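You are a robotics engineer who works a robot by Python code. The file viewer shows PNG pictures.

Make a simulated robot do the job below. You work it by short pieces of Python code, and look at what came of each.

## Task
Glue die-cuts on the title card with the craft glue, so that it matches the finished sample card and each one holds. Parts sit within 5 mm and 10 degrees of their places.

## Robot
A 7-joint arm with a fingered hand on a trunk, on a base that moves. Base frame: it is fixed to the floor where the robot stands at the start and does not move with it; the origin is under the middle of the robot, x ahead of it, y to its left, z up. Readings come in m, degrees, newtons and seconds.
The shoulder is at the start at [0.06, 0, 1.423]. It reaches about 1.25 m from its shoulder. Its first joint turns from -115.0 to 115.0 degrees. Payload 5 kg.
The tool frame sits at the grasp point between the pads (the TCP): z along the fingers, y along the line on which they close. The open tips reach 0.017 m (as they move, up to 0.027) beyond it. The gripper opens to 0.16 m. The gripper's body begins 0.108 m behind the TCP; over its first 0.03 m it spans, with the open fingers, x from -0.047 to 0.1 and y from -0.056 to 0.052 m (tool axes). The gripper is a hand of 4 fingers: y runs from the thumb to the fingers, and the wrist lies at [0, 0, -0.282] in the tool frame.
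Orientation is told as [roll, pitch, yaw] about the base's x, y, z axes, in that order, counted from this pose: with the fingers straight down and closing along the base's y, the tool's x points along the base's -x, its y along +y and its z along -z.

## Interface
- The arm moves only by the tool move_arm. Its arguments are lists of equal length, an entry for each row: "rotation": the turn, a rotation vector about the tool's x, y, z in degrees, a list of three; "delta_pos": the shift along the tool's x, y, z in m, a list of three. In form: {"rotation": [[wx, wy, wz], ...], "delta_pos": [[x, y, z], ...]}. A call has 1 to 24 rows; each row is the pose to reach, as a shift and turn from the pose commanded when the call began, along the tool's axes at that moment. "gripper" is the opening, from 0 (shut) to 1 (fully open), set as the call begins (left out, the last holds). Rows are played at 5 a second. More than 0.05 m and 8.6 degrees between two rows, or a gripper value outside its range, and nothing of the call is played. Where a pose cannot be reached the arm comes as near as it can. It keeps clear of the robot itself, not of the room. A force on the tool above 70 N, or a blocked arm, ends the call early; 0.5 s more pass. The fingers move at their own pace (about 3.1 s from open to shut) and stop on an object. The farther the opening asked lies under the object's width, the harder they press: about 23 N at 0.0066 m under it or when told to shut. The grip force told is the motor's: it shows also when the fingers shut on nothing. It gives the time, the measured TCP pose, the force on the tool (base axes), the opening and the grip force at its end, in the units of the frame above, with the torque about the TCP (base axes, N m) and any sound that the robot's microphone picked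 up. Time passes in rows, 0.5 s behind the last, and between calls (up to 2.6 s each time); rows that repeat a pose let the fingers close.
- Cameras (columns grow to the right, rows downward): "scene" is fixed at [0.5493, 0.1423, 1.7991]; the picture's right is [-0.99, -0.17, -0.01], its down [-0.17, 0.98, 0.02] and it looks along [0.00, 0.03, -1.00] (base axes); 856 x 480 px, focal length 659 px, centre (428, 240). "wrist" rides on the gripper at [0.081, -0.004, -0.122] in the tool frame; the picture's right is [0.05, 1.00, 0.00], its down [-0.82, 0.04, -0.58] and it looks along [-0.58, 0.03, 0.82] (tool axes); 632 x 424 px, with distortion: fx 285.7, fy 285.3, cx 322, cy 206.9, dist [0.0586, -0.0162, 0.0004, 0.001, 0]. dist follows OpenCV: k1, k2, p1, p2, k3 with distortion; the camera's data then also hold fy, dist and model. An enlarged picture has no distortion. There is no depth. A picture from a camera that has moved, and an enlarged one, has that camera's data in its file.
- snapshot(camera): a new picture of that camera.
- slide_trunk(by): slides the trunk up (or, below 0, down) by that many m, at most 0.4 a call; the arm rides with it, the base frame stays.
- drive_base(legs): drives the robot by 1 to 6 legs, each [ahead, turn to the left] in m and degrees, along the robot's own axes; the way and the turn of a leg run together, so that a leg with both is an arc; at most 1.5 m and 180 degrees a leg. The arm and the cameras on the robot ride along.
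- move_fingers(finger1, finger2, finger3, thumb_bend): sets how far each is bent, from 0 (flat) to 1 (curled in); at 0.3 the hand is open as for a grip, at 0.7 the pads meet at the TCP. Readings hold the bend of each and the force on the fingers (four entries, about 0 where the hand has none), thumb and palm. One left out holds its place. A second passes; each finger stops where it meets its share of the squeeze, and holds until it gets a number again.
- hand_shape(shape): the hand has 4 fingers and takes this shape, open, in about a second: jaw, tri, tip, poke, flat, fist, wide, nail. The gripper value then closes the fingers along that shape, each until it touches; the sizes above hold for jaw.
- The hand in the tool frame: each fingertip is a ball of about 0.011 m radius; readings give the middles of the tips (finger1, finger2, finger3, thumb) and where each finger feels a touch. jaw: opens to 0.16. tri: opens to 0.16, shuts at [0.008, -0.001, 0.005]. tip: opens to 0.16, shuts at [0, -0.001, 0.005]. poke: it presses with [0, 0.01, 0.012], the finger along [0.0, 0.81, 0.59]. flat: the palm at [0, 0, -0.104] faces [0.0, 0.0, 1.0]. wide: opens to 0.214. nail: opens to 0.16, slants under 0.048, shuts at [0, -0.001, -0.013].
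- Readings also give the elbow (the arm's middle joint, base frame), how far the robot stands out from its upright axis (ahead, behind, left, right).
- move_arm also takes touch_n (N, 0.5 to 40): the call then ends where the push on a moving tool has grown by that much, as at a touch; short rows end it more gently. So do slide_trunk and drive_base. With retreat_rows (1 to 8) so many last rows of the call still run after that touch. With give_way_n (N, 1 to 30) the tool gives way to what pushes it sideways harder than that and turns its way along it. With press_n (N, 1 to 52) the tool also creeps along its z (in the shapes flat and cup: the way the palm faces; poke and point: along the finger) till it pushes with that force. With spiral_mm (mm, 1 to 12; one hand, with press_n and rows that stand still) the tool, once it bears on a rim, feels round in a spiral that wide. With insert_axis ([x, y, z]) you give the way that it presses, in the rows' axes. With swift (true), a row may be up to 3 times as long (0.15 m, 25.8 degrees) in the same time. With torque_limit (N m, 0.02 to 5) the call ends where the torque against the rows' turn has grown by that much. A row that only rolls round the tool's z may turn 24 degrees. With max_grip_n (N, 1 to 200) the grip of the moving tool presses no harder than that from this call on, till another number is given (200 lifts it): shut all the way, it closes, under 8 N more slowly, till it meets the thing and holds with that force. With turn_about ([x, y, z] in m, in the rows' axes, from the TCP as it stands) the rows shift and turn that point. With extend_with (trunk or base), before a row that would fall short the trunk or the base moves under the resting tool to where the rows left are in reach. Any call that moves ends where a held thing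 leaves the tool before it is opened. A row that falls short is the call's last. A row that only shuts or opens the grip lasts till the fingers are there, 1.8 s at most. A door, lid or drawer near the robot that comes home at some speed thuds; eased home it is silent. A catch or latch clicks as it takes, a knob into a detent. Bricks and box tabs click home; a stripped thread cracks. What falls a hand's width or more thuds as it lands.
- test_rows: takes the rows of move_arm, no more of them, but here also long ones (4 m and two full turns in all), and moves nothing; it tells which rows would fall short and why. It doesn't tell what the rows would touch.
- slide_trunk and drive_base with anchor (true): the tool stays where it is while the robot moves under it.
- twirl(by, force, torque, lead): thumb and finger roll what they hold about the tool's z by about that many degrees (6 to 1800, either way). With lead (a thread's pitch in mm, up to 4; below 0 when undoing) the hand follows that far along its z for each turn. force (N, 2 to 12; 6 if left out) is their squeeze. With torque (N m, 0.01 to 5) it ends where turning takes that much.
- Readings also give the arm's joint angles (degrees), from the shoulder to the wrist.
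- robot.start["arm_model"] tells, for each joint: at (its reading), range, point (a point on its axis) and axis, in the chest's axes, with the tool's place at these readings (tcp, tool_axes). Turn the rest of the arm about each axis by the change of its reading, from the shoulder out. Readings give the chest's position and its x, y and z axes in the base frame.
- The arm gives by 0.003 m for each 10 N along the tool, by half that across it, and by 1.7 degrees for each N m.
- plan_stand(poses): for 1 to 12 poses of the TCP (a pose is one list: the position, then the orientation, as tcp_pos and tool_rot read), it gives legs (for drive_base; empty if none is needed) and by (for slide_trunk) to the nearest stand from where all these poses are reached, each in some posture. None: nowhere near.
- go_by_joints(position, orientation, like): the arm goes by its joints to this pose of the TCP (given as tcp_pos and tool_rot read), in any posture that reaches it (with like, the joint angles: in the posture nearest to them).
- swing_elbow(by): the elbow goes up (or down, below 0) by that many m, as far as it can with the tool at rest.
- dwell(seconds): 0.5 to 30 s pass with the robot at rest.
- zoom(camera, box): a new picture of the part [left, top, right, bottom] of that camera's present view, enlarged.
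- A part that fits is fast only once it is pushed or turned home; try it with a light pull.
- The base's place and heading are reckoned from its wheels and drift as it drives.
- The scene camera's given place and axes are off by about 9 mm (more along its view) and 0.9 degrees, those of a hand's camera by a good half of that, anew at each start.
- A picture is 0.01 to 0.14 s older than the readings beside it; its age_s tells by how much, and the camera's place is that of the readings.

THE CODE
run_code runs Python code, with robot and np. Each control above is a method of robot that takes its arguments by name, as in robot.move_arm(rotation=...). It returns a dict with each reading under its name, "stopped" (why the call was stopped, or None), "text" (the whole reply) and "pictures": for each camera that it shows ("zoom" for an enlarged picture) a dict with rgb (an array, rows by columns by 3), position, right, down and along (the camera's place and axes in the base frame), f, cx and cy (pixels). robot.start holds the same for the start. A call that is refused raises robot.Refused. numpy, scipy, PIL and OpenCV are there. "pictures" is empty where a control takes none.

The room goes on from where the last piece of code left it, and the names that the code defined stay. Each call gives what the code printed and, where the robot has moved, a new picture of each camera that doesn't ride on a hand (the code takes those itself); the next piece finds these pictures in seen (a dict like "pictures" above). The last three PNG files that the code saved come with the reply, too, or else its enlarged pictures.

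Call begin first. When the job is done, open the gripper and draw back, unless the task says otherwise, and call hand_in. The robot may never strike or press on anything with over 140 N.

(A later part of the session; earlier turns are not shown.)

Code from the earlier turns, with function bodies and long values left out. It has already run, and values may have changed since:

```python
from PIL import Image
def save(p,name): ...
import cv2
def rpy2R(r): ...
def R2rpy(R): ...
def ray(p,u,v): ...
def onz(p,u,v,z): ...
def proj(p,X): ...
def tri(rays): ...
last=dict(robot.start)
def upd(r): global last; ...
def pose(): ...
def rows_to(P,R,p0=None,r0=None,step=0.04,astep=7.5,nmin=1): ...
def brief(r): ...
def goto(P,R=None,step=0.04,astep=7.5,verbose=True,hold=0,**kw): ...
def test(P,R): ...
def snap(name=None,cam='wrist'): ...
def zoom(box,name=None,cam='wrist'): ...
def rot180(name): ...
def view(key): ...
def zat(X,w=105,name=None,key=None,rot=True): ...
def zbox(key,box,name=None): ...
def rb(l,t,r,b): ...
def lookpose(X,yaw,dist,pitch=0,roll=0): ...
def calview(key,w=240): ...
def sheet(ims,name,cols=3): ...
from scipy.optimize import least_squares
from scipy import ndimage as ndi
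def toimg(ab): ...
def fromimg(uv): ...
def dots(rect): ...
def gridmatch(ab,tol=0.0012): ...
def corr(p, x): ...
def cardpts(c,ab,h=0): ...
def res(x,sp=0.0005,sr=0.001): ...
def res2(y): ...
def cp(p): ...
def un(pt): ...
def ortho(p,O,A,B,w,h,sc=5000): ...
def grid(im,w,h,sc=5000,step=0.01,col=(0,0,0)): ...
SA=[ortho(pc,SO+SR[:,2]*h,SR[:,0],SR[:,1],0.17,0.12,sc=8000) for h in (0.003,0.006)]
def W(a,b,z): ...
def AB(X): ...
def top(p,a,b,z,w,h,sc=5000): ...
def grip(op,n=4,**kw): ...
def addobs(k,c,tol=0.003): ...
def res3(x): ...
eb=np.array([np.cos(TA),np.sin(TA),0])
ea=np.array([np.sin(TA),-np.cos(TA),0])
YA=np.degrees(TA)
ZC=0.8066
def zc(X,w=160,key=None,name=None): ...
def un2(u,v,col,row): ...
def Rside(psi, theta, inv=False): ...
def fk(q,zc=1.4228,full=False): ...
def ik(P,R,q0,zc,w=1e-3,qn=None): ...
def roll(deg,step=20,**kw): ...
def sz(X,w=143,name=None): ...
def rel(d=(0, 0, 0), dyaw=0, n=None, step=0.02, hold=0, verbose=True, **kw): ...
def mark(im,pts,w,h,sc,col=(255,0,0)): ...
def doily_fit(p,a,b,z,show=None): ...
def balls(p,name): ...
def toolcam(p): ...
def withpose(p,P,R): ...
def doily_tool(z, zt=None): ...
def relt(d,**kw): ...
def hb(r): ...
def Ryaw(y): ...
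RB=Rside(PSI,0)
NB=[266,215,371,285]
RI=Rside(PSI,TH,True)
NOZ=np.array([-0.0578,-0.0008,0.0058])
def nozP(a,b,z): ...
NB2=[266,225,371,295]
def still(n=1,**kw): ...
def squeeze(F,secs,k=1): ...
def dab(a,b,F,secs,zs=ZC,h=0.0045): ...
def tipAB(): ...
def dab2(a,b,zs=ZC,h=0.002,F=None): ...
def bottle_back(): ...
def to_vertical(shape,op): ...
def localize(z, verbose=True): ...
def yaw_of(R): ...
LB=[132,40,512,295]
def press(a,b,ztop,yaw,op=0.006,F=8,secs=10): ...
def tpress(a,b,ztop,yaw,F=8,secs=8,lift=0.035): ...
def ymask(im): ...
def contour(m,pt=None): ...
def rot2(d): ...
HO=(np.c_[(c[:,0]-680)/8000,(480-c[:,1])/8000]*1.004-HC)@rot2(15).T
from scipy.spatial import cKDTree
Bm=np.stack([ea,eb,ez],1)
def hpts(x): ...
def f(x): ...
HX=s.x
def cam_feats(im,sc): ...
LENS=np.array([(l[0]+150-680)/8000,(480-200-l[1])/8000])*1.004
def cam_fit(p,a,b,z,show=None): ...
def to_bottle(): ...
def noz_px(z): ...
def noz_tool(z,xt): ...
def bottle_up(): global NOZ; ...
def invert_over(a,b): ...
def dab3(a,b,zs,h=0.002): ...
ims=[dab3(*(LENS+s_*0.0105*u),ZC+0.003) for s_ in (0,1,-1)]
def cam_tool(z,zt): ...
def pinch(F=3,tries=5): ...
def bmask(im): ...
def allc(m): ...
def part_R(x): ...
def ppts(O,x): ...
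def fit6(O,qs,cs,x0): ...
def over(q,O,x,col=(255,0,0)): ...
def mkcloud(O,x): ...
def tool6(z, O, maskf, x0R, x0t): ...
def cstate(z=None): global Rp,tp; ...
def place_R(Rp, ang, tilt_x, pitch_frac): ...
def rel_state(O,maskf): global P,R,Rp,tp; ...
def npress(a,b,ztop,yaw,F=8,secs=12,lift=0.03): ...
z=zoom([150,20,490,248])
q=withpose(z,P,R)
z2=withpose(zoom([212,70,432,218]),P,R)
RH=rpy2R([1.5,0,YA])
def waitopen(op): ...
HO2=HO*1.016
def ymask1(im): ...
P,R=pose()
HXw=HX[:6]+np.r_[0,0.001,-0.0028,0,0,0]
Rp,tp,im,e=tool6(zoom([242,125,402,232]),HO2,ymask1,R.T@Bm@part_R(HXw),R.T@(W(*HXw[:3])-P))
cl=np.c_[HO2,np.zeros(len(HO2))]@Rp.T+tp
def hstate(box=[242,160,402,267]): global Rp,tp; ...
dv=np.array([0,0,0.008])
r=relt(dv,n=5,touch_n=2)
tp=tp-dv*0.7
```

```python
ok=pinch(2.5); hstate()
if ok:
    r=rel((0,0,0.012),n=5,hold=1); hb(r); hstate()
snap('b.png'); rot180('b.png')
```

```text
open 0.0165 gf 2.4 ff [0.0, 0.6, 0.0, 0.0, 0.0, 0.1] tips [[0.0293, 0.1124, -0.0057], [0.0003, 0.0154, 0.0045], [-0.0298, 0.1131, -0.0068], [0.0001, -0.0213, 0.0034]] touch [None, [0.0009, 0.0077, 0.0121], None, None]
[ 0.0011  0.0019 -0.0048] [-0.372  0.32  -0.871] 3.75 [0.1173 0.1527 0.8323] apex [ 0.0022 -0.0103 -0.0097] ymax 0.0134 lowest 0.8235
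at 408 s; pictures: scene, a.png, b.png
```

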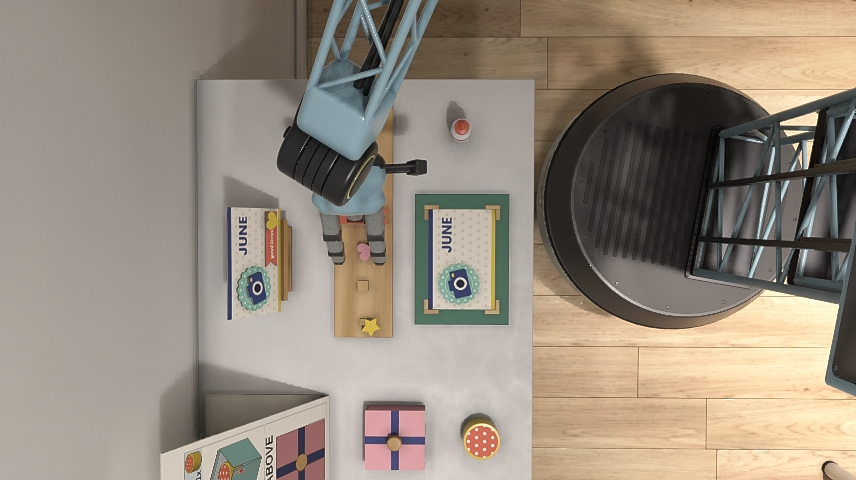

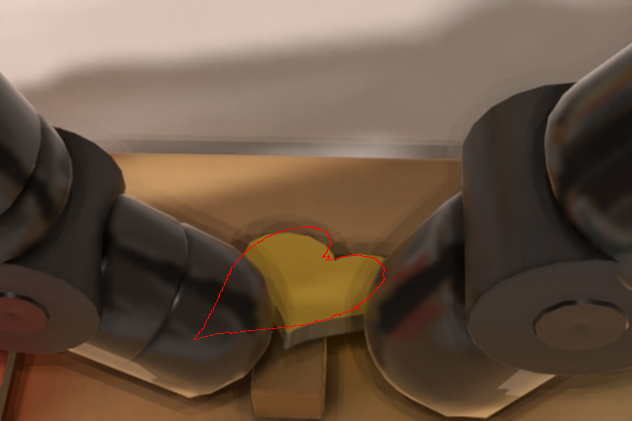

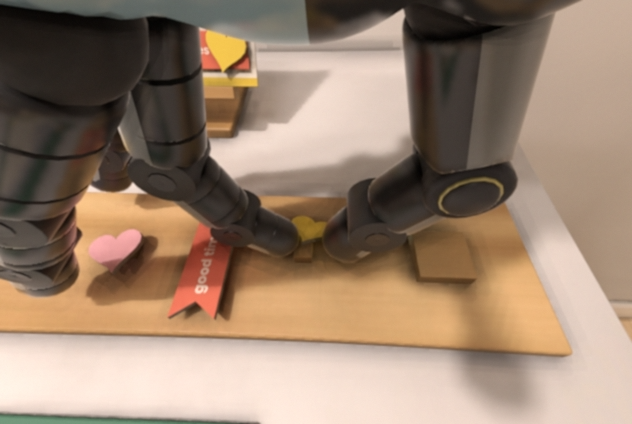

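```python
r=grip(0.03,1); hb(r)
rel((0,0,0.03),n=4,hold=1)
zh=zc(W(0.119,0.16,0.815),120,'yhC','a.png')
snap('b.png'); rot180('b.png')
```

```text
open 0.0322 gf 0.1 ff [0.0, 0.2, 0.0, 0.0, 0.8, 0.0] tips [[0.0296, 0.124, -0.0146], [-0.0004, 0.0257, 0.0062], [-0.0299, 0.1236, -0.0151], [0.0002, -0.0302, 0.0043]] touch [None, None, None, [-0.0003, -0.0329, 0.0191]]
t 412.3 pos [0.6763, 0.1092, 0.8576] rot [1.7, 0.0, 9.9] F [-0.9, 0.2, 0.0] open 0.0308 gf 0.0 stopped None
at 412 s; pictures: scene, a.png, b.png
```

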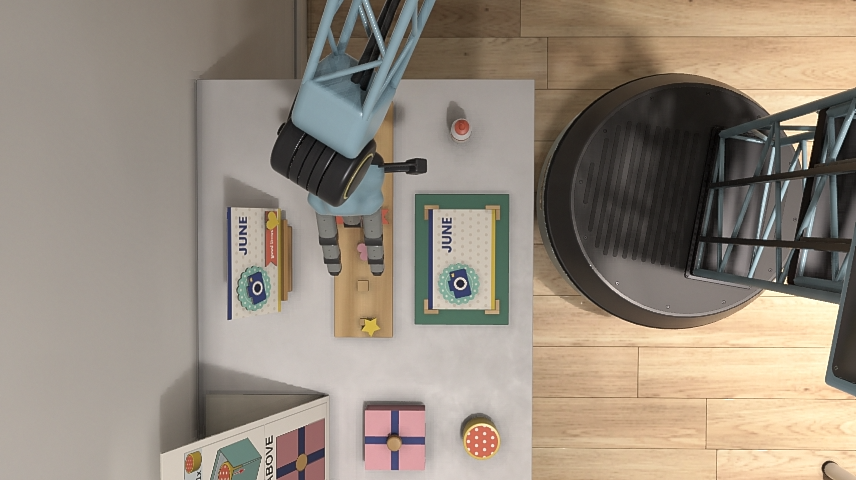

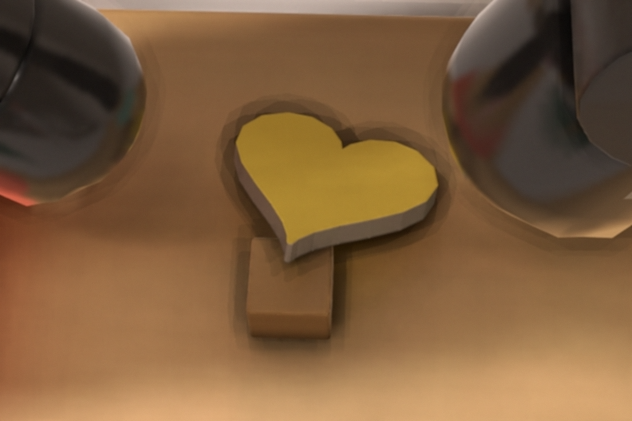

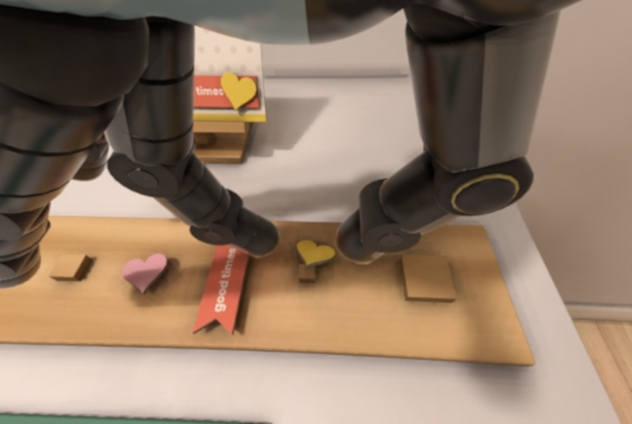

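```python
ch=allc(ymask1(zh['rgb']))[::2]
HX2,e=fit6(HO2,[zh],[ch],np.r_[0.120,0.164,0.813,np.radians(-20),0,np.radians(-20)]); print(HX2[:3],np.degrees(HX2[3:]),e)
cl=mkcloud(HO2,HX2); print(cl.min(0),cl.max(0),part_R(HX2).round(3))
Image.fromarray(over(zh,HO2,HX2)).save('a.png')
Image.fromarray(grid(top(zh,0.119,0.155,0.8155,0.05,0.05,10000),.05,.05,10000)).save('b.png')
p=cp(snap()); Image.fromarray(grid(top(p,0.05,0.15,0.8185,0.24,0.11,5000),.24,.11,5000)).save('c.png')
```

```text
[0.12086912 0.16413362 0.81806719] [-24.5240502    7.2059635  -16.96408913] 1.1990906285993446
[0.10847402 0.15027382 0.811112  ] [0.13437275 0.17472888 0.82439764] [[ 0.957  0.264  0.122]
 [-0.291  0.863  0.414]
 [ 0.004 -0.431  0.902]]
at 412 s; pictures: a.png, b.png, c.png
```

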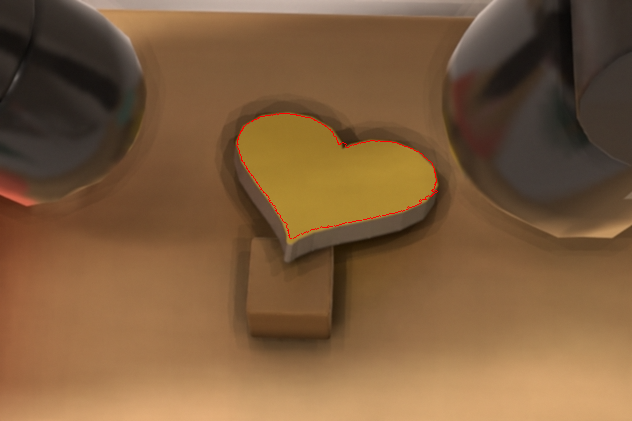

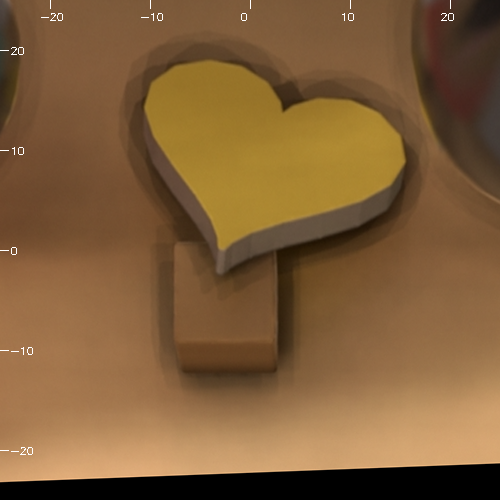

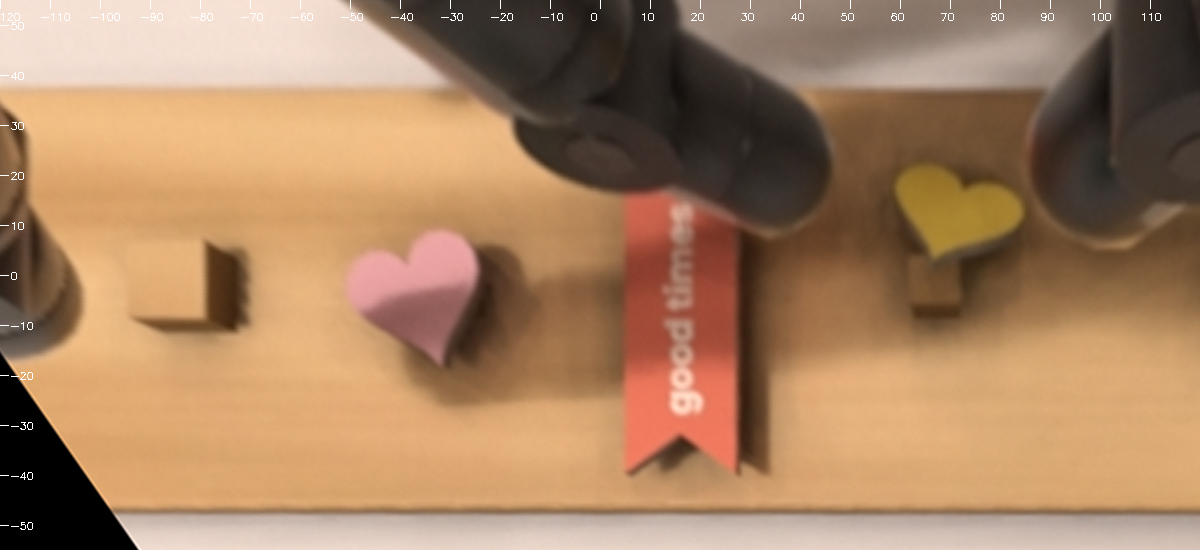

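```python
def rmask(im):
    f=ndi.gaussian_filter(im.astype(float),(0.7,0.7,0))
    m=ndi.binary_opening((f[...,0]/np.maximum(f[...,1],1)>1.85)&(f[...,0]>45)&(f[...,2]/np.maximum(f[...,1],1)>0.68),iterations=1)
    lab,n=ndi.label(m); return ndi.binary_fill_holes(lab==1+np.argmax(ndi.sum(m,lab,range(1,n+1))))
def poly(pts,step=0.0001):
    out=[]
    for p_,q_ in zip(pts,pts[1:]+pts[:1]):
        p_,q_=np.array(p_),np.array(q_); n=int(np.linalg.norm(q_-p_)/step); out.append(p_+(q_-p_)*np.arange(n)[:,None]/n)
    return np.vstack(out)
BO=poly([(-0.0398,0.0109),(0.0399,0.0109),(0.0399,-0.0109),(-0.0398,-0.0109),(-0.0321,0)])
# sample check
c=allc(rmask(SA[0][590:830,590:1300])); pts=np.c_[(c[:,0]+590-680)/8000,(480-590-c[:,1])/8000]*1.004
s=least_squares(lambda x:cKDTree(BO@rot2(x[2]).T+x[:2]).query(pts)[0]*1000/0.1,[0.0324,-0.0287,0],x_scale=[1e-3,1e-3,1],loss='cauchy'); BANT=s.x; print(BANT,np.median(s.fun)*0.1)
goto(W(0.08,0.12,0.885),RH,verbose=False)
upd(robot.hand_shape(shape='nail'))
OP=0.024
RBN=rpy2R([3,0,YA])
goto(W(0.0665,0.135,0.87),RBN,gripper=OP/0.16,verbose=False); waitopen(OP)
goto(W(0.0665,0.135,0.832),RBN,step=0.012,hold=1); hb(last)
P,R=pose(); BX=np.r_[0.0665,0.1485,0.8185,0,0,np.pi/2]
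ZW=[172,90,472,291]
Rp,tp,im,e=tool6(zoom(ZW),BO,rmask,R.T@Bm@part_R(BX),R.T@(W(*BX[:3])-P)); Image.fromarray(im).save('a.png')
print(tp.round(4),Rp.round(3),e,AB(P+R@tp).round(4)); snap('b.png'); rot180('b.png')
```

```text
[ 0.03257613 -0.02892114 -0.04368868] 0.06867576302598134
t 418.7 pos [0.6479, 0.1567, 0.8318] rot [3.1, 0.1, 10.3] F [0.6, -0.3, 0.0] open 0.0248 gf 0.0 stopped None
open 0.0248 gf 0.0 ff [0.1, 0.0, 0.0, 0.1, 0.0, 0.1] tips [[0.0302, 0.1251, -0.0162], [0.0002, 0.0233, -0.0116], [-0.0309, 0.1247, -0.0156], [0.0002, -0.0247, -0.0141]] touch None
[-0.0164 -0.0011  0.0173] [[-0.998  0.002 -0.06 ]
 [-0.001  0.999  0.047]
 [ 0.06   0.047 -0.997]] 0.6525933969426048 [0.0658 0.1509 0.8144]
at 419 s; pictures: scene, a.png, b.png
```

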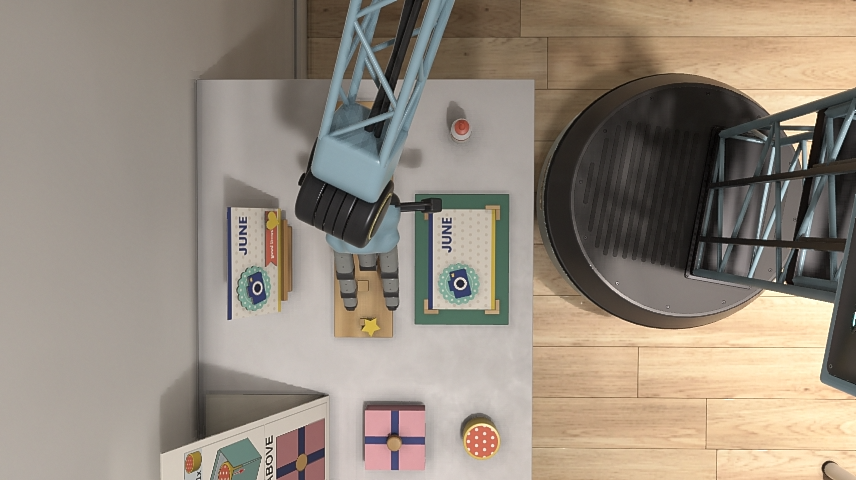

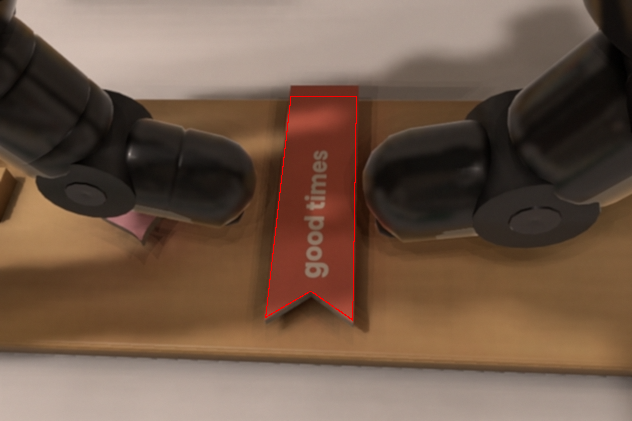

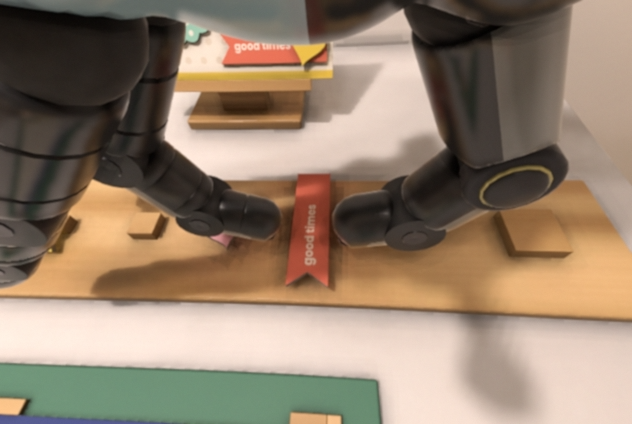

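```python
z=zoom(ZW); im=z['rgb'][::-1,::-1]
for u_,v_ in [(325,90),(325,110),(300,200),(325,80),(370,130),(250,280),(380,280),(130,222)]: print((u_,v_),im[v_-1:v_+2,u_-1:u_+2].reshape(-1,3).mean(0).round())
def rmask(im):
    f=ndi.gaussian_filter(im.astype(float),(0.7,0.7,0))
    s_=(f[...,0]-f[...,1])/np.maximum(f[...,0]-f[...,2],1)
    m=ndi.binary_opening((f[...,0]/np.maximum(f[...,1],1)>1.6)&(f[...,0]>35)&(s_>0.7),iterations=1)
    lab,n=ndi.label(m); return ndi.binary_fill_holes(lab==1+np.argmax(ndi.sum(m,lab,range(1,n+1))))
def bstate(box=ZW):
    global Rp,tp
    P,R=pose(); Rp,tp,im,e=tool6(zoom(box),BO,rmask,Rp,tp); Image.fromarray(im).save('a.png')
    print(tp.round(4),'u',Rp[:,0].round(3),'n',Rp[:,2].round(3),round(e,2),AB(P+R@tp).round(4))
Rp,tp=R.T@Bm@part_R(BX),R.T@(W(*BX[:3])-P); bstate()
```

```text
(325, 90) [95. 41. 28.]
(325, 110) [134.  60.  45.]
(300, 200) [96. 40. 27.]
(325, 80) [133. 117. 109.]
(370, 130) [69. 42. 25.]
(250, 280) [106.  73.  45.]
(380, 280) [108.  72.  44.]
(130, 222) [140.  90.  88.]
[-0.0136 -0.0015  0.0109] u [-1.    -0.004  0.028] n [-0.028  0.045 -0.999] 0.36 [0.0665 0.1482 0.8208]
at 419 s; pictures: a.png
```

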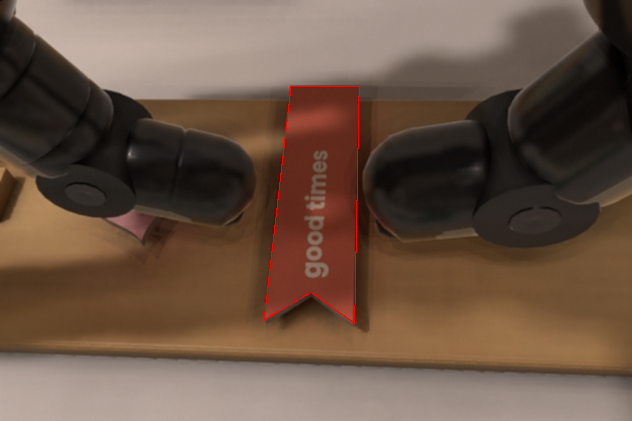

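```python
r=rel((0,0,-0.010),n=3); tp=tp-[0,-0.0005,0.010]; bstate()
dz=0.8127-pose()[0][2]; r=rel(pose()[1]@[0,tp[1]+0.0008,0]+[0,0,dz],n=4,touch_n=2.5,hold=1); hb(r); tp=tp+[0,0,dz]; bstate()
Image.open('a.png').save('b.png')
ok=pinch(3); bstate(); brief(last)
```

```text
t 419.5 pos [0.648, 0.1592, 0.8222] rot [3.3, 0.1, 10.4] F [0.2, -0.2, 0.5] open 0.0248 gf 0.0 stopped None
[-0.0128 -0.0011  0.0016] u [-1.    -0.003  0.03 ] n [-0.03   0.058 -0.998] 0.42 [0.0642 0.1479 0.8205]
t 420.7 pos [0.649, 0.1571, 0.8121] rot [3.3, 0.0, 10.4] F [-0.5, -0.3, 0.6] open 0.0248 gf 0.1 stopped None
open 0.0248 gf 0.1 ff [0.0, 0.0, 0.0, 0.0, 0.1, 0.0] tips [[0.0302, 0.1251, -0.0162], [0.0002, 0.0233, -0.0116], [-0.0309, 0.1247, -0.0156], [0.0002, -0.0247, -0.0141]] touch None
[-0.0127  0.0004 -0.0077] u [-1.    -0.003  0.023] n [-0.023  0.042 -0.999] 0.35 [0.0654 0.1485 0.8198]
open 0.0149 gf 2.9 ff [0.0, 2.4, 0.0, 0.0, 2.0, 0.0] tips [[0.0294, 0.1144, -0.0057], [-0.0004, 0.017, -0.0118], [-0.0302, 0.1121, -0.0042], [0.0001, -0.0208, -0.0134]] touch [None, [-0.0004, 0.0086, -0.0037], None, [0.0002, -0.0118, -0.0054]]
[-0.013  -0.0013 -0.0073] u [-1.     0.005  0.024] n [-0.023  0.059 -0.998] 0.59 [0.068  0.1494 0.8197]
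t 422.3 pos [0.6498, 0.1563, 0.8125] rot [3.3, 0.0, 10.4] F [0.1, -0.1, 1.9] open 0.0149 gf 2.9 stopped None
at 422 s; pictures: scene, b.png, a.png
```

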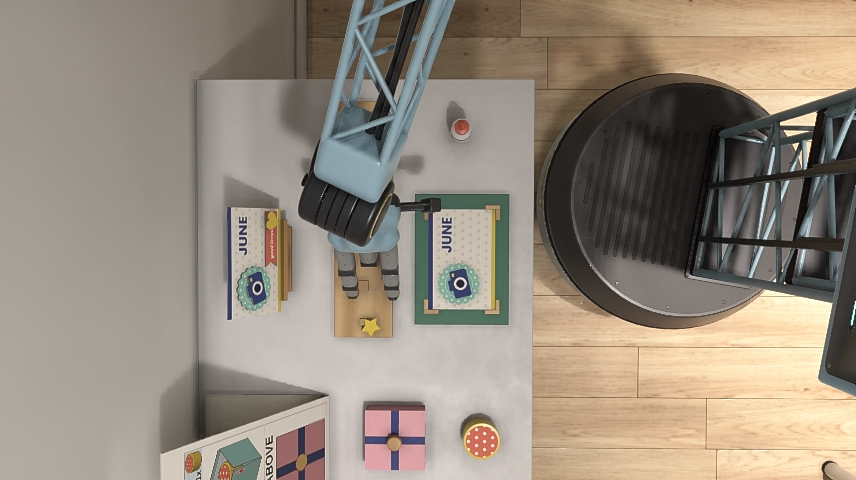

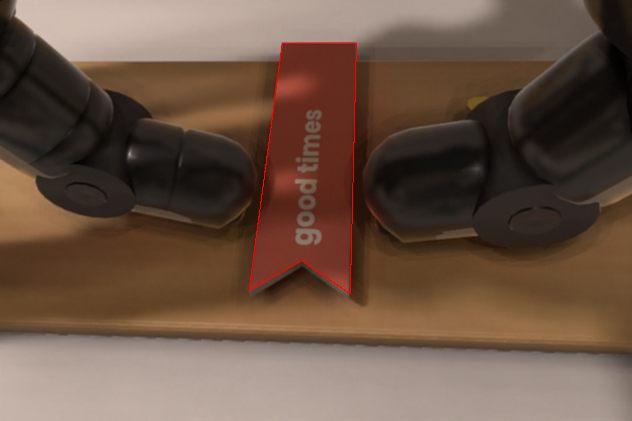

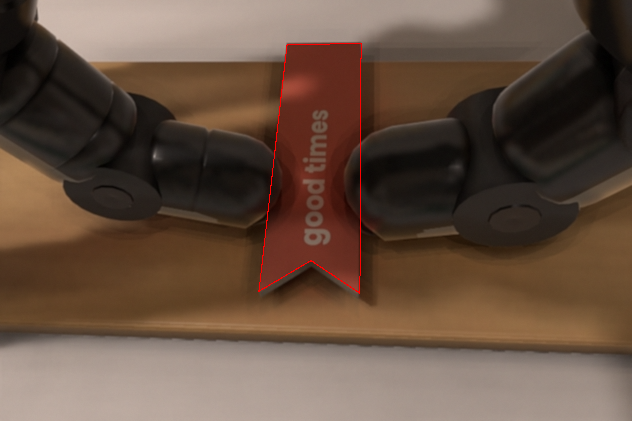

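```python
r=rel((0,0,0.012),n=4,hold=1); hb(r); bstate()
if not r['stopped']:
    r=rel((0,0,0.035),n=3,hold=1); hb(r); bstate()
    r=rel(0.03*eb*0+0.02*ea,n=2,hold=1); hb(r); bstate()
    z=zc(W(0.066,0.148,0.8155),240,None); Image.fromarray(grid(top(z,0.066,0.148,0.8155,0.1,0.1,6000),.1,.1,6000)).save('b.png')
```

```text
t 423.4 pos [0.648, 0.1567, 0.8247] rot [3.3, 0.0, 10.3] F [0.2, 0.1, 0.6] open 0.014 gf 3.1 stopped None
open 0.014 gf 3.1 ff [0.0, 1.4, 0.0, 0.0, 2.1, 0.1] tips [[0.0294, 0.1144, -0.0057], [-0.0004, 0.017, -0.0118], [-0.0299, 0.1111, -0.0044], [0.0001, -0.0208, -0.0134]] touch [None, [0.0, 0.009, -0.0031], None, [-0.0003, -0.0135, -0.0047]]
[-0.0133 -0.0015 -0.0061] u [-1.     0.004  0.024] n [-0.024  0.036 -0.999] 0.55 [0.0675 0.148  0.8307]
t 424.6 pos [0.6483, 0.1573, 0.8601] rot [3.3, 0.0, 10.3] F [0.1, 0.5, 0.0] open 0.014 gf 3.4 stopped None
open 0.014 gf 3.4 ff [0.0, 1.5, 0.0, 0.0, 2.1, 0.0] tips [[0.0294, 0.1144, -0.0057], [-0.0004, 0.017, -0.0118], [-0.0299, 0.1111, -0.0044], [0.0001, -0.0208, -0.0134]] touch [None, [-0.0006, 0.0088, -0.0029], None, [0.0004, -0.014, -0.0041]]
[-0.0153 -0.0015 -0.0034] u [-1.     0.005 -0.001] n [ 0.001  0.002 -1.   ] 0.86 [0.0668 0.1504 0.8634]
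t 425.4 pos [0.6518, 0.1364, 0.8592] rot [3.3, 0.0, 10.3] F [-0.1, -1.5, -0.3] open 0.0137 gf 3.6 stopped None
open 0.0137 gf 3.6 ff [0.0, 1.5, 0.0, 0.1, 2.1, 0.1] tips [[0.0294, 0.1144, -0.0057], [-0.0004, 0.017, -0.0118], [-0.0299, 0.1111, -0.0044], [0.0001, -0.0208, -0.0134]] touch [None, [-0.0001, 0.0088, -0.0028], None, [0.0004, -0.0133, -0.0039]]
[-0.0153 -0.0014 -0.0032] u [-1.     0.003 -0.001] n [ 0.001  0.04  -0.999] 0.6 [0.0879 0.1502 0.8623]
at 425 s; pictures: scene, a.png, b.png
```

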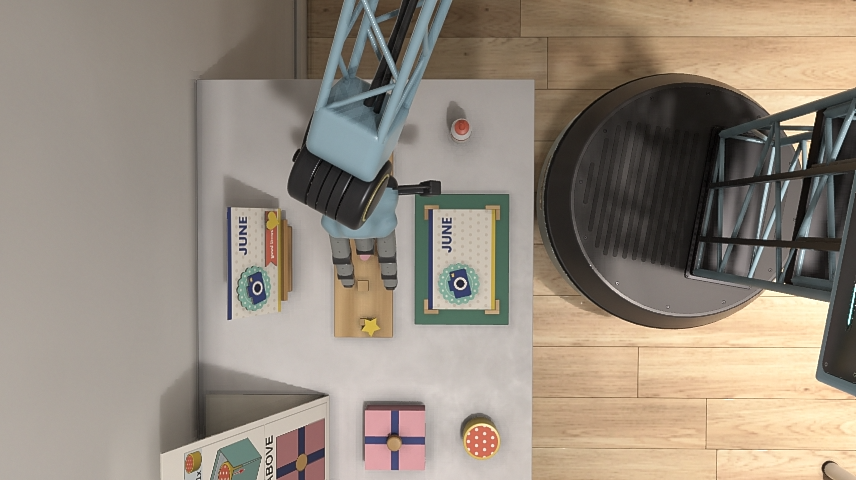

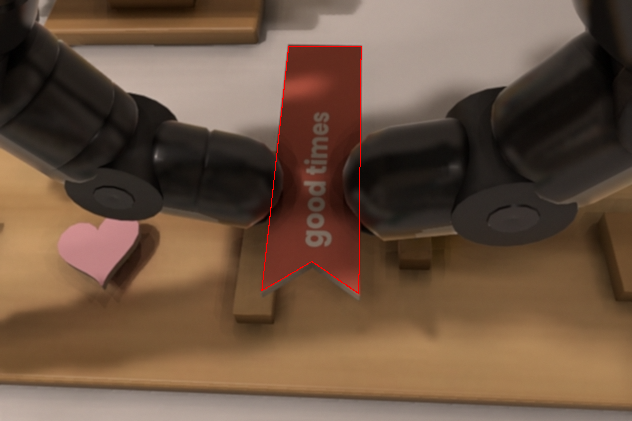

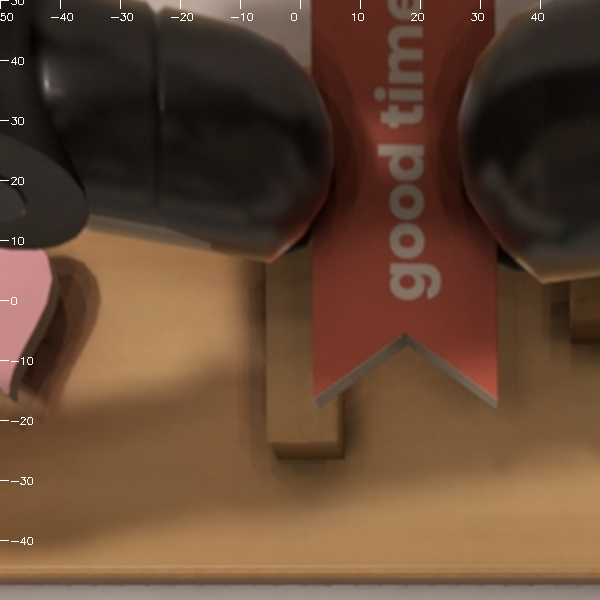

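```python
goto(W(0.0651,0.135,0.845),RBN,step=0.015,verbose=False)
goto(W(0.0651,0.135,0.821),RBN,step=0.012,hold=1)
r=goto(W(0.0651,0.135,0.8135),RBN,step=0.002,touch_n=2); hb(r); print(AB(pose()[0]))
r=grip(0.026,1); hb(r)
rel((0,0,0.025),n=5,hold=1)
def fit2(q,O,maskf,x0,z,w=0.1,sc=6000,show=None):
    im=top(q,x0[0],x0[1],z,w,w,sc); c=allc(maskf(im)); pts=np.c_[c[:,0]/sc-w/2+x0[0],w/2-c[:,1]/sc+x0[1]]
    s=least_squares(lambda x:cKDTree(O@rot2(x[2]).T+x[:2]).query(pts)[0]/0.0003,x0,x_scale=[1e-3,1e-3,1],loss='cauchy')
    if show:
        im=grid(im,w,w,sc)
        for a_,b_ in O@rot2(s.x[2]).T+s.x[:2]-x0[:2]:
            u_,v_=int(round((a_+w/2)*sc)),int(round((w/2-b_)*sc))
            if 0<=u_<im.shape[1] and 0<=v_<im.shape[0]: im[v_,u_]=(0,255,255)
        Image.fromarray(im).save(show)
    return s.x.round(4),round(np.median(s.fun)*0.3,2)
z=cp(zoom([172,70,472,271])); BAN,_=fit2(z,BO,rmask,np.array([0.0665,0.149,90.]),0.8185,show='a.png'); print(BAN,_)
```

```text
t 427.3 pos [0.6486, 0.1565, 0.8191] rot [3.2, 0.0, 9.7] F [-0.5, -1.2, 0.1] open 0.0137 gf 3.0 stopped None
t 428.2 pos [0.6474, 0.1559, 0.8154] rot [2.7, 0.1, 10.3] F [0.2, -0.3, 0.6] open 0.0137 gf 2.7 stopped None
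open 0.0137 gf 2.7 ff [0.0, 1.4, 0.5, 0.0, 2.1, 0.0] tips [[0.0294, 0.1144, -0.0057], [-0.0004, 0.017, -0.0118], [-0.0299, 0.1111, -0.0044], [0.0004, -0.0199, -0.0147]] touch [None, [0.0, 0.0093, -0.0038], [-0.0254, 0.11, 0.0043], [0.0001, -0.0127, -0.0042]]
[0.06635609 0.13397409 0.8154    ]
open 0.0241 gf 0.0 ff [0.0, 0.1, 0.5, 0.1, 0.1, 0.0] tips [[0.0294, 0.1144, -0.0057], [0.0006, 0.0228, -0.012], [-0.0299, 0.1111, -0.0044], [-0.0003, -0.0264, -0.0137]] touch [None, None, [-0.0243, 0.1097, 0.0039], None]
t 431.2 pos [0.6482, 0.157, 0.84] rot [2.6, 0.0, 10.3] F [-0.2, -0.9, 0.4] open 0.0258 gf 0.2 stopped None
[6.68000e-02 1.48500e-01 9.04956e+01] 0.34
at 431 s; pictures: scene, a.png
```

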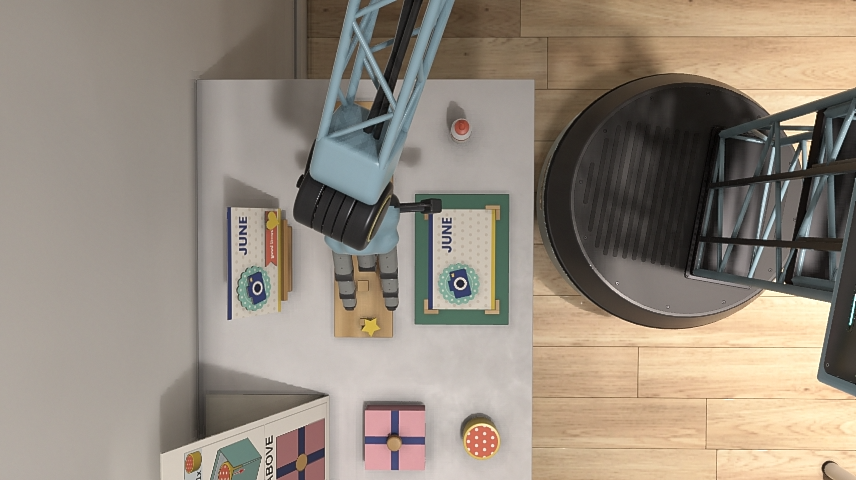

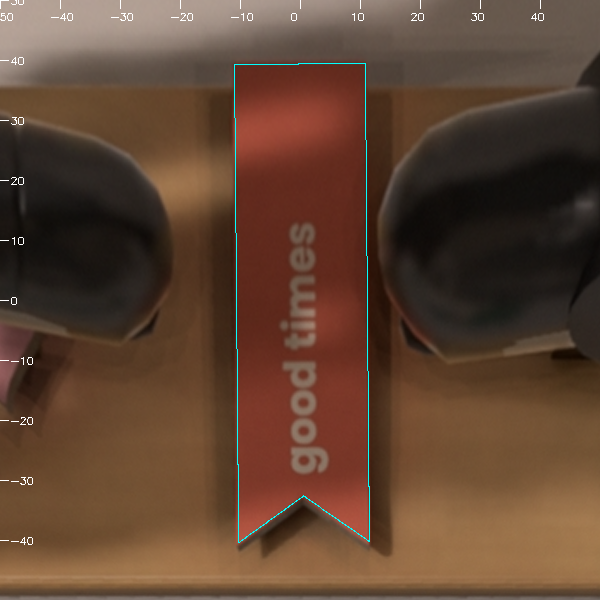

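```python
goto(W(0.03,0.09,0.87),[0,0,50],gripper=0.034/0.16,verbose=False)
RT=rpy2R([1.0,0,YA+14+90])
v14=np.array([-np.sin(np.radians(14)),np.cos(np.radians(14))])
cen=np.array([-0.03616,0.00204])+0.0023*v14
goto(W(*(cen+0.002*v14),0.85),RT,verbose=False)
upd(robot.dwell(seconds=30)); upd(robot.dwell(seconds=15))
goto(W(*(cen+0.002*v14),0.820),RT,step=0.015,hold=1)
def meas_cam(box=[212,110,432,258]):
    z=zoom(LB); P,R=localize(z,False); z2=withpose(zoom(box),P,R)
    c=cam_fit(z2,*LENS,ZC+0.006); print('camera',c[0].round(5),round(c[1],2),'tcp',AB(P).round(4)); return P,R,z
P,R,z=meas_cam()
e=W(*(cen+0.002*v14),0.8085)-P
r=rel(e,n=6,touch_n=2); hb(r)
z=zoom(LB,'a.png'); rot180('a.png'); P,R=localize(z); print(AB(P),(AB(P)[:2]-cen)@v14)
```

```text
t 480.7 pos [0.5039, 0.2358, 0.8202] rot [1.0, -0.1, 114.0] F [0.1, 0.5, -0.3] open 0.0317 gf 0.1 stopped None
camera [-0.03621  0.00205] 13.99 tcp [-0.0377  0.006   0.8214]
t 482.2 pos [0.5035, 0.2344, 0.8085] rot [0.9, -0.2, 114.0] F [1.0, -0.6, 2.2] open 0.0316 gf 0.0 stopped None
open 0.0316 gf 0.0 ff [0.0, 0.1, 0.1, 0.0, 2.1, 0.1] tips [[0.0295, 0.1242, -0.0139], [0.0, 0.0264, -0.0119], [-0.0304, 0.1238, -0.0155], [-0.0006, -0.03, -0.014]] touch [None, None, None, [0.0002, -0.0302, -0.0023]]
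loc n 26 d [-0.2  1.2  0.5] [-0.02  0.04  0.1 ]
[-0.03743629  0.00606682  0.80895207] 0.0019159666065481922
at 482 s; pictures: scene, a.png
```

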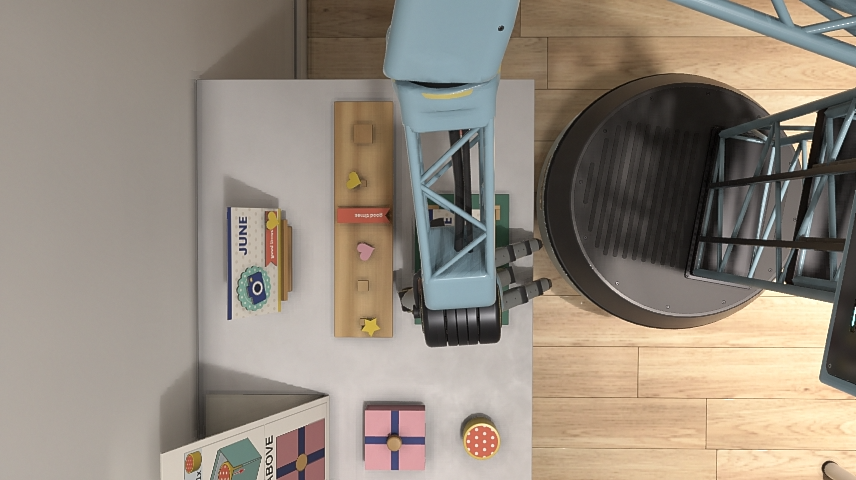

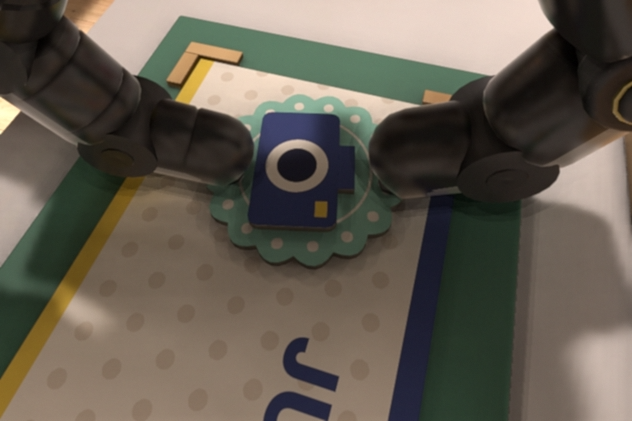

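```python
r=rel((0,0,0.0005),n=1); hb(r)
P,R,z=meas_cam()
r=grip(0.0,1,max_grip_n=1.5); hb(r)
r=upd(robot.dwell(seconds=1.0)); hb(r)
P,R,z=meas_cam(); save(z,'a.png'); rot180('a.png')
r=grip(0.034,1); hb(r)
rel((0,0,0.03),n=4,hold=1)
P,R,z=meas_cam([212,70,432,218]); print(doily_fit(withpose(z,P,R),-0.0367,0.0042,ZC+0.003))
```

```text
t 482.5 pos [0.5036, 0.2344, 0.8084] rot [0.9, -0.2, 114.0] F [0.6, -1.0, 2.2] open 0.0316 gf 0.0 stopped None
open 0.0316 gf 0.0 ff [0.0, 0.0, 0.1, 0.0, 1.9, 0.0] tips [[0.0295, 0.1242, -0.0139], [0.0, 0.0264, -0.0119], [-0.0304, 0.1238, -0.0155], [-0.0006, -0.03, -0.014]] touch [None, None, None, [-0.0005, -0.0299, -0.0024]]
camera [-0.03617  0.00204] 13.98 tcp [-0.0375  0.0062  0.8086]
open 0.0254 gf 1.1 ff [0.0, 1.3, 0.1, 0.0, 0.3, 0.0] tips [[0.0304, 0.1193, -0.0103], [0.0002, 0.0233, -0.0123], [-0.0301, 0.1188, -0.0097], [-0.0004, -0.0246, -0.0148]] touch [None, [-0.002, 0.0156, -0.0014], None, [-0.0001, -0.026, -0.0024]]
open 0.0254 gf 1.4 ff [0.1, 1.3, 0.1, 0.1, 0.5, 0.0] tips [[0.0294, 0.1182, -0.0092], [0.0002, 0.0233, -0.0123], [-0.0306, 0.1172, -0.0091], [-0.0004, -0.0246, -0.0148]] touch [None, [-0.0026, 0.0159, -0.0013], None, [-0.0003, -0.0265, -0.0011]]
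camera [-0.03619  0.00204] 14.0 tcp [-0.0373  0.0053  0.8088]
open 0.0345 gf 0.1 ff [0.1, 0.1, 0.0, 0.1, 0.2, 0.0] tips [[0.0299, 0.1235, -0.0125], [0.0002, 0.0272, -0.0113], [-0.0299, 0.1246, -0.0153], [0.0001, -0.0297, -0.0139]] touch None
t 488.6 pos [0.5045, 0.2344, 0.8383] rot [1.0, -0.2, 114.0] F [-0.1, -0.5, 0.6] open 0.0351 gf 0.1 stopped None
camera [-0.0362   0.00203] 13.9 tcp [-0.037   0.0048  0.8383]
(array([-0.03712511,  0.0044261 ]), np.float64(-0.06991004356195352), np.float64(0.02630576392926655), 14)
at 489 s; pictures: scene, a.png
```

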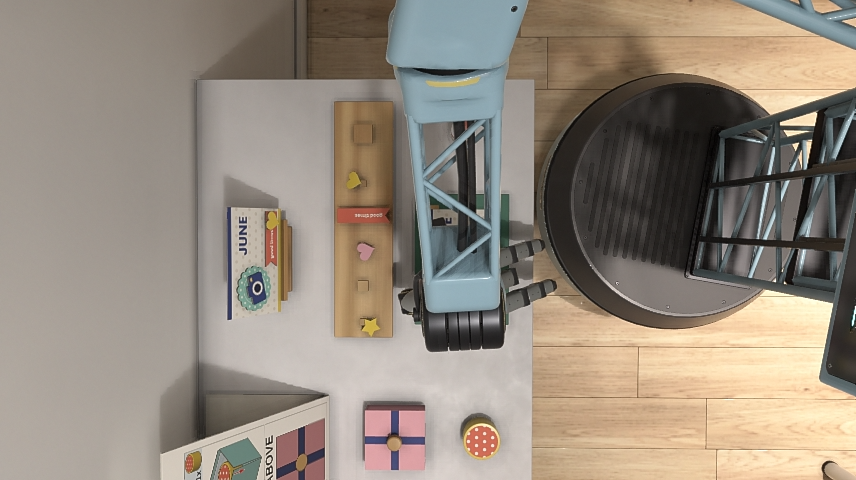

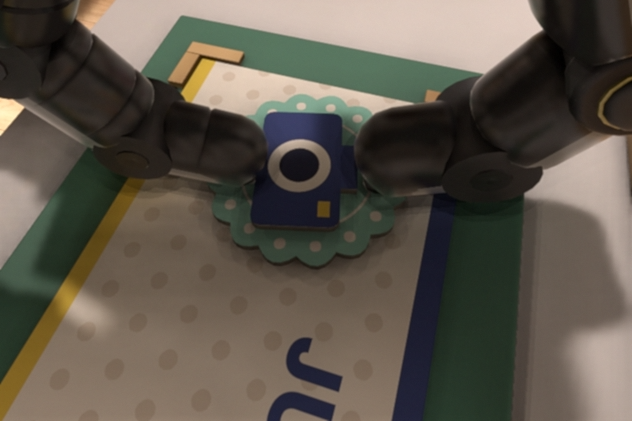

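```python
to_bottle()
```

```text
[27.6, 72.5, 59.1, 122.7, -90.2, 55.2, -173.0]
t 496.2 pos [0.5427, 0.1871, 0.9541] rot [-0.5, 0.3, -7.5] F [-0.5, -0.2, 1.4] open 0.0704 gf 0.0 stopped None
[27.9, 73.7, 59.7, 122.6, -91.2, 56.4, 8.0]
t 506.2 pos [0.5412, 0.005, 0.8433] rot [-70.1, -89.9, 170.4] F [-0.4, 0.2, 0.9] open 0.0704 gf 0.0 stopped None
open 0.0704 gf 0.0 ff [0.0, 0.0, 0.0, 0.0, 0.0, 0.0] tips [[0.03, 0.0458, 0.0059], [0.0004, 0.0447, 0.0066], [-0.0302, 0.0463, 0.0061], [0.0005, -0.0489, 0.0037]] touch None
[0.19628457 0.00294798 0.8433    ]
at 506 s; pictures: scene, a.png, b.png
```

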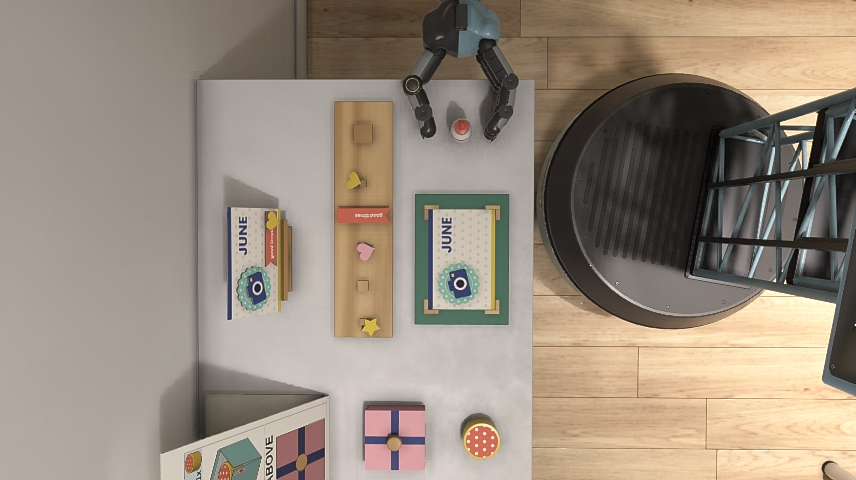

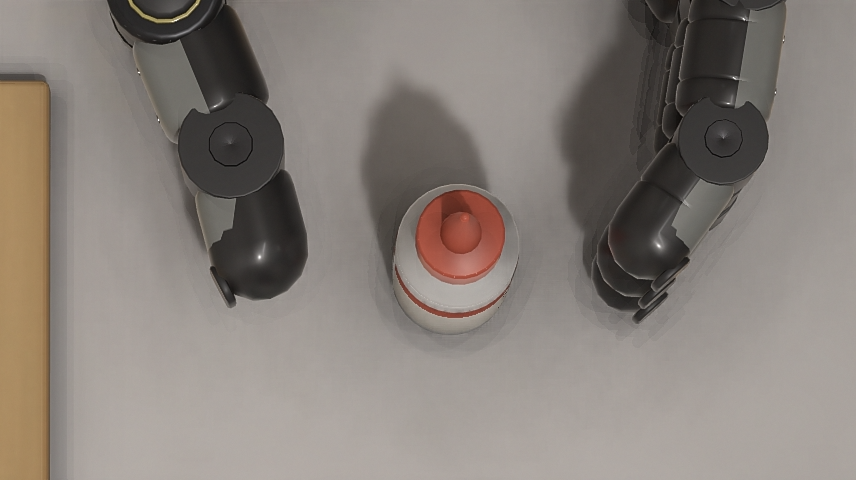

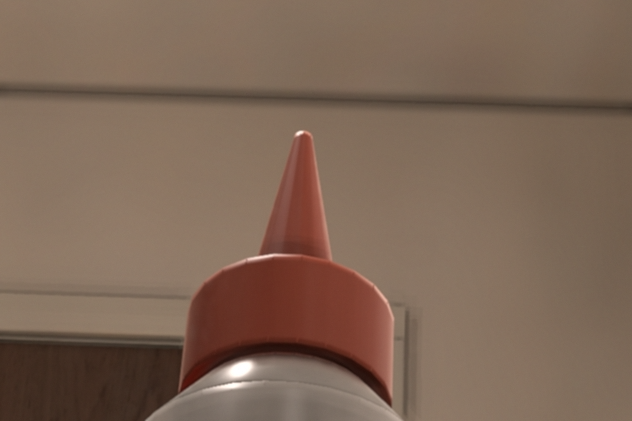

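```python
_goto=goto
def goto(P,R=None,**kw):
    r=_goto(P,R,**kw)
    if not r['stopped'] and np.linalg.norm(np.array(r['tcp_pos'])-P)>0.008: raise RuntimeError('fell short: '+r['text'])
    return r
rel((0,0,0.002),n=1,hold=1); print(noz_px(zoom(NB)))
def bottle_up():
    global NOZ,ZG
    r=grip(0,1,max_grip_n=4)
    for i in range(4):
        if r['finger forces'][4]>2.5: break
        r=upd(robot.dwell(seconds=0.5))
    hb(r); ZG=pose()[0][2]
    r=rel((0,0,0.02),n=3,verbose=False)
    r=goto(W(0.20,0,0.97),RB,step=0.025,verbose=False); hb(r)
    NOZ=noz_tool(zoom(NB),-(0.9041-ZG)); print('NOZ',NOZ.round(4))
def dab3(a,b,zs,h=0.0018):
    goto(nozP(a,b,zs+0.011),RI,step=0.02,verbose=False,hold=1)
    z=zoom([176,190,456,378]); P,R=localize(z,False); e=W(a,b,zs+h)-(P+R@NOZ)
    r=rel(e,n=2,touch_n=1.5,verbose=False,hold=1)
    z=zoom([176,190,456,378]); P,R=localize(z,False)
    print('dab',AB(P+R@NOZ).round(4),r['wrist_force'],r['stopped'],last['t'])
    im=zoom(NB2)['rgb']
    rel((0,0,0.011),n=1,verbose=False)
    return im
bottle_up()
bb=BANT[1]
invert_over(0.035,bb); assert abs(last['tool_rot'][1]-68)<3
ims=[dab3(a_,bb,ZC) for a_ in (0.058,0.0425,0.027,0.0115)]
goto(nozP(0.0,bb,ZC+0.05),RI,verbose=False)
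z=zoom([176,190,456,378]); P,R=localize(z); q=withpose(z,P,R)
im=top(q,BANT[0],bb,ZC,0.1,0.066,6000)
cv2.polylines(im,[np.c_[(BO[:,0]+0.05)*6000,(0.033-BO[:,1])*6000].astype(np.int32)],True,(255,0,0),1)
sheet(ims+[grid(im,.1,.066,6000)],'a.png',3)
```

```text
t 506.7 pos [0.5423, 0.0044, 0.8464] rot [-59.3, -90.0, 159.5] F [0.0, 0.4, 0.1] open 0.0704 gf 0.1 stopped None
(np.float64(327.1470588235294), np.float64(277.0))
open 0.024 gf 4.3 ff [1.4, 0.9, 0.8, 0.1, 3.3, 0.0] tips [[0.03, 0.0244, 0.0072], [-0.0008, 0.0242, 0.0059], [-0.0304, 0.0197, 0.0061], [-0.0003, -0.0255, 0.0034]] touch [[0.0301, 0.0151, 0.0064], [0.0001, 0.015, 0.006], [-0.0299, 0.0108, 0.0059], [0.0004, -0.0138, 0.0052]]
open 0.0242 gf 3.9 ff [1.4, 0.9, 1.1, 0.0, 3.5, 0.1] tips [[0.0298, 0.0249, 0.0071], [-0.0008, 0.0242, 0.0059], [-0.0304, 0.0197, 0.0061], [-0.0003, -0.0255, 0.0034]] touch [[0.0296, 0.0149, 0.0056], [-0.0006, 0.0155, 0.0061], [-0.0298, 0.011, 0.0066], [-0.0003, -0.014, 0.0054]]
NOZ [-0.0578  0.0007  0.0063]
t 515.5 pos [0.4808, 0.1745, 0.9603] rot [-65.2, 27.6, -158.2] F [-0.6, -0.2, -1.6] open 0.0237 gf 4.0 stopped None
[51.2, 84.3, 41.2, 117.7, -163.9, -32.1, -172.9]
Traceback (most recent call last):
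  File "code90", line 29, in <module>
    invert_over(0.035,bb); assert abs(last['tool_rot'][1]-68)<3
    ~~~~~~~~~~~^^^^^^^^^^
  File "code63", line 18, in invert_over
    goto(nozP(a,b,ZC+0.03),RI,step=0.025,verbose=False)
    ~~~~^^^^^^^^^^^^^^^^^^^^^^^^^^^^^^^^^^^^^^^^^^^^^^^
  File "code90", line 5, in goto
    if not r['stopped'] and np.linalg.norm(np.array(r['tcp_pos'])-P)>0.008: raise RuntimeError('fell short: '+r['text'])
                                                                            ^^^^^^^^^^^^^^^^^^^^^^^^^^^^^^^^^^^^^^^^^^^^
RuntimeError: fell short: t: 515.8
tcp_pos: [0.4808, 0.1743, 0.9606]
tool_rot: [-65.3, 27.1, -158.0]
wrist_force: [-1.0, -0.6, 0.0]
torque: [0.01, -0.02, 0.01]
opening: 0.0237
finger_force: 4.4
shape: jaw
bend: [0.63, 0.63, 0.65, 0.64]
finger forces: [1.2, 1.5, 1.1, 0.1, 3.5, 0.0]
fingertips: [[0.0301, 0.0242, 0.0061], [-0.0008, 0.0242, 0.0059], [-0.0304, 0.0197, 0.0061], [-0.0003, -0.0255, 0.0034]]
touch: [[0.0298, 0.0155, 0.0058], [0.0005, 0.0148, 0.0062], [-0.0306, 0.0113, 0.0056], [0.0003, -0.015, 0.0053]]
joint angles: [51.0, 84.0, 41.2, 117.7, -163.7, -32.4, -172.5]
elbow: [0.397, -0.3713, 1.4057]
out of reach, approached as far as the arm can: row 1 (row 1: joint 5, 7 at its end (1 is at the shoulder); short by 0.008 m and 7.0 degrees)
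joints allow a turn about the tool's z of: [360.0, 0.0]
trunk travel left (down, up): [-0.739, 0.251]
robot x, y, heading: [0.001, -0.0023, -0.0]
stands out: [0.596, 0.31, 0.35, 0.468]
chest position: [-0.0003, 0.0003, 1.3847]
chest axes: [[1.0, -0.0001, 0.0], [0.0001, 1.0, 0.0], [0.0, 0.0, 1.0]]
at 516 s; pictures: scene, 613_zoom.png, 618_zoom.png
```

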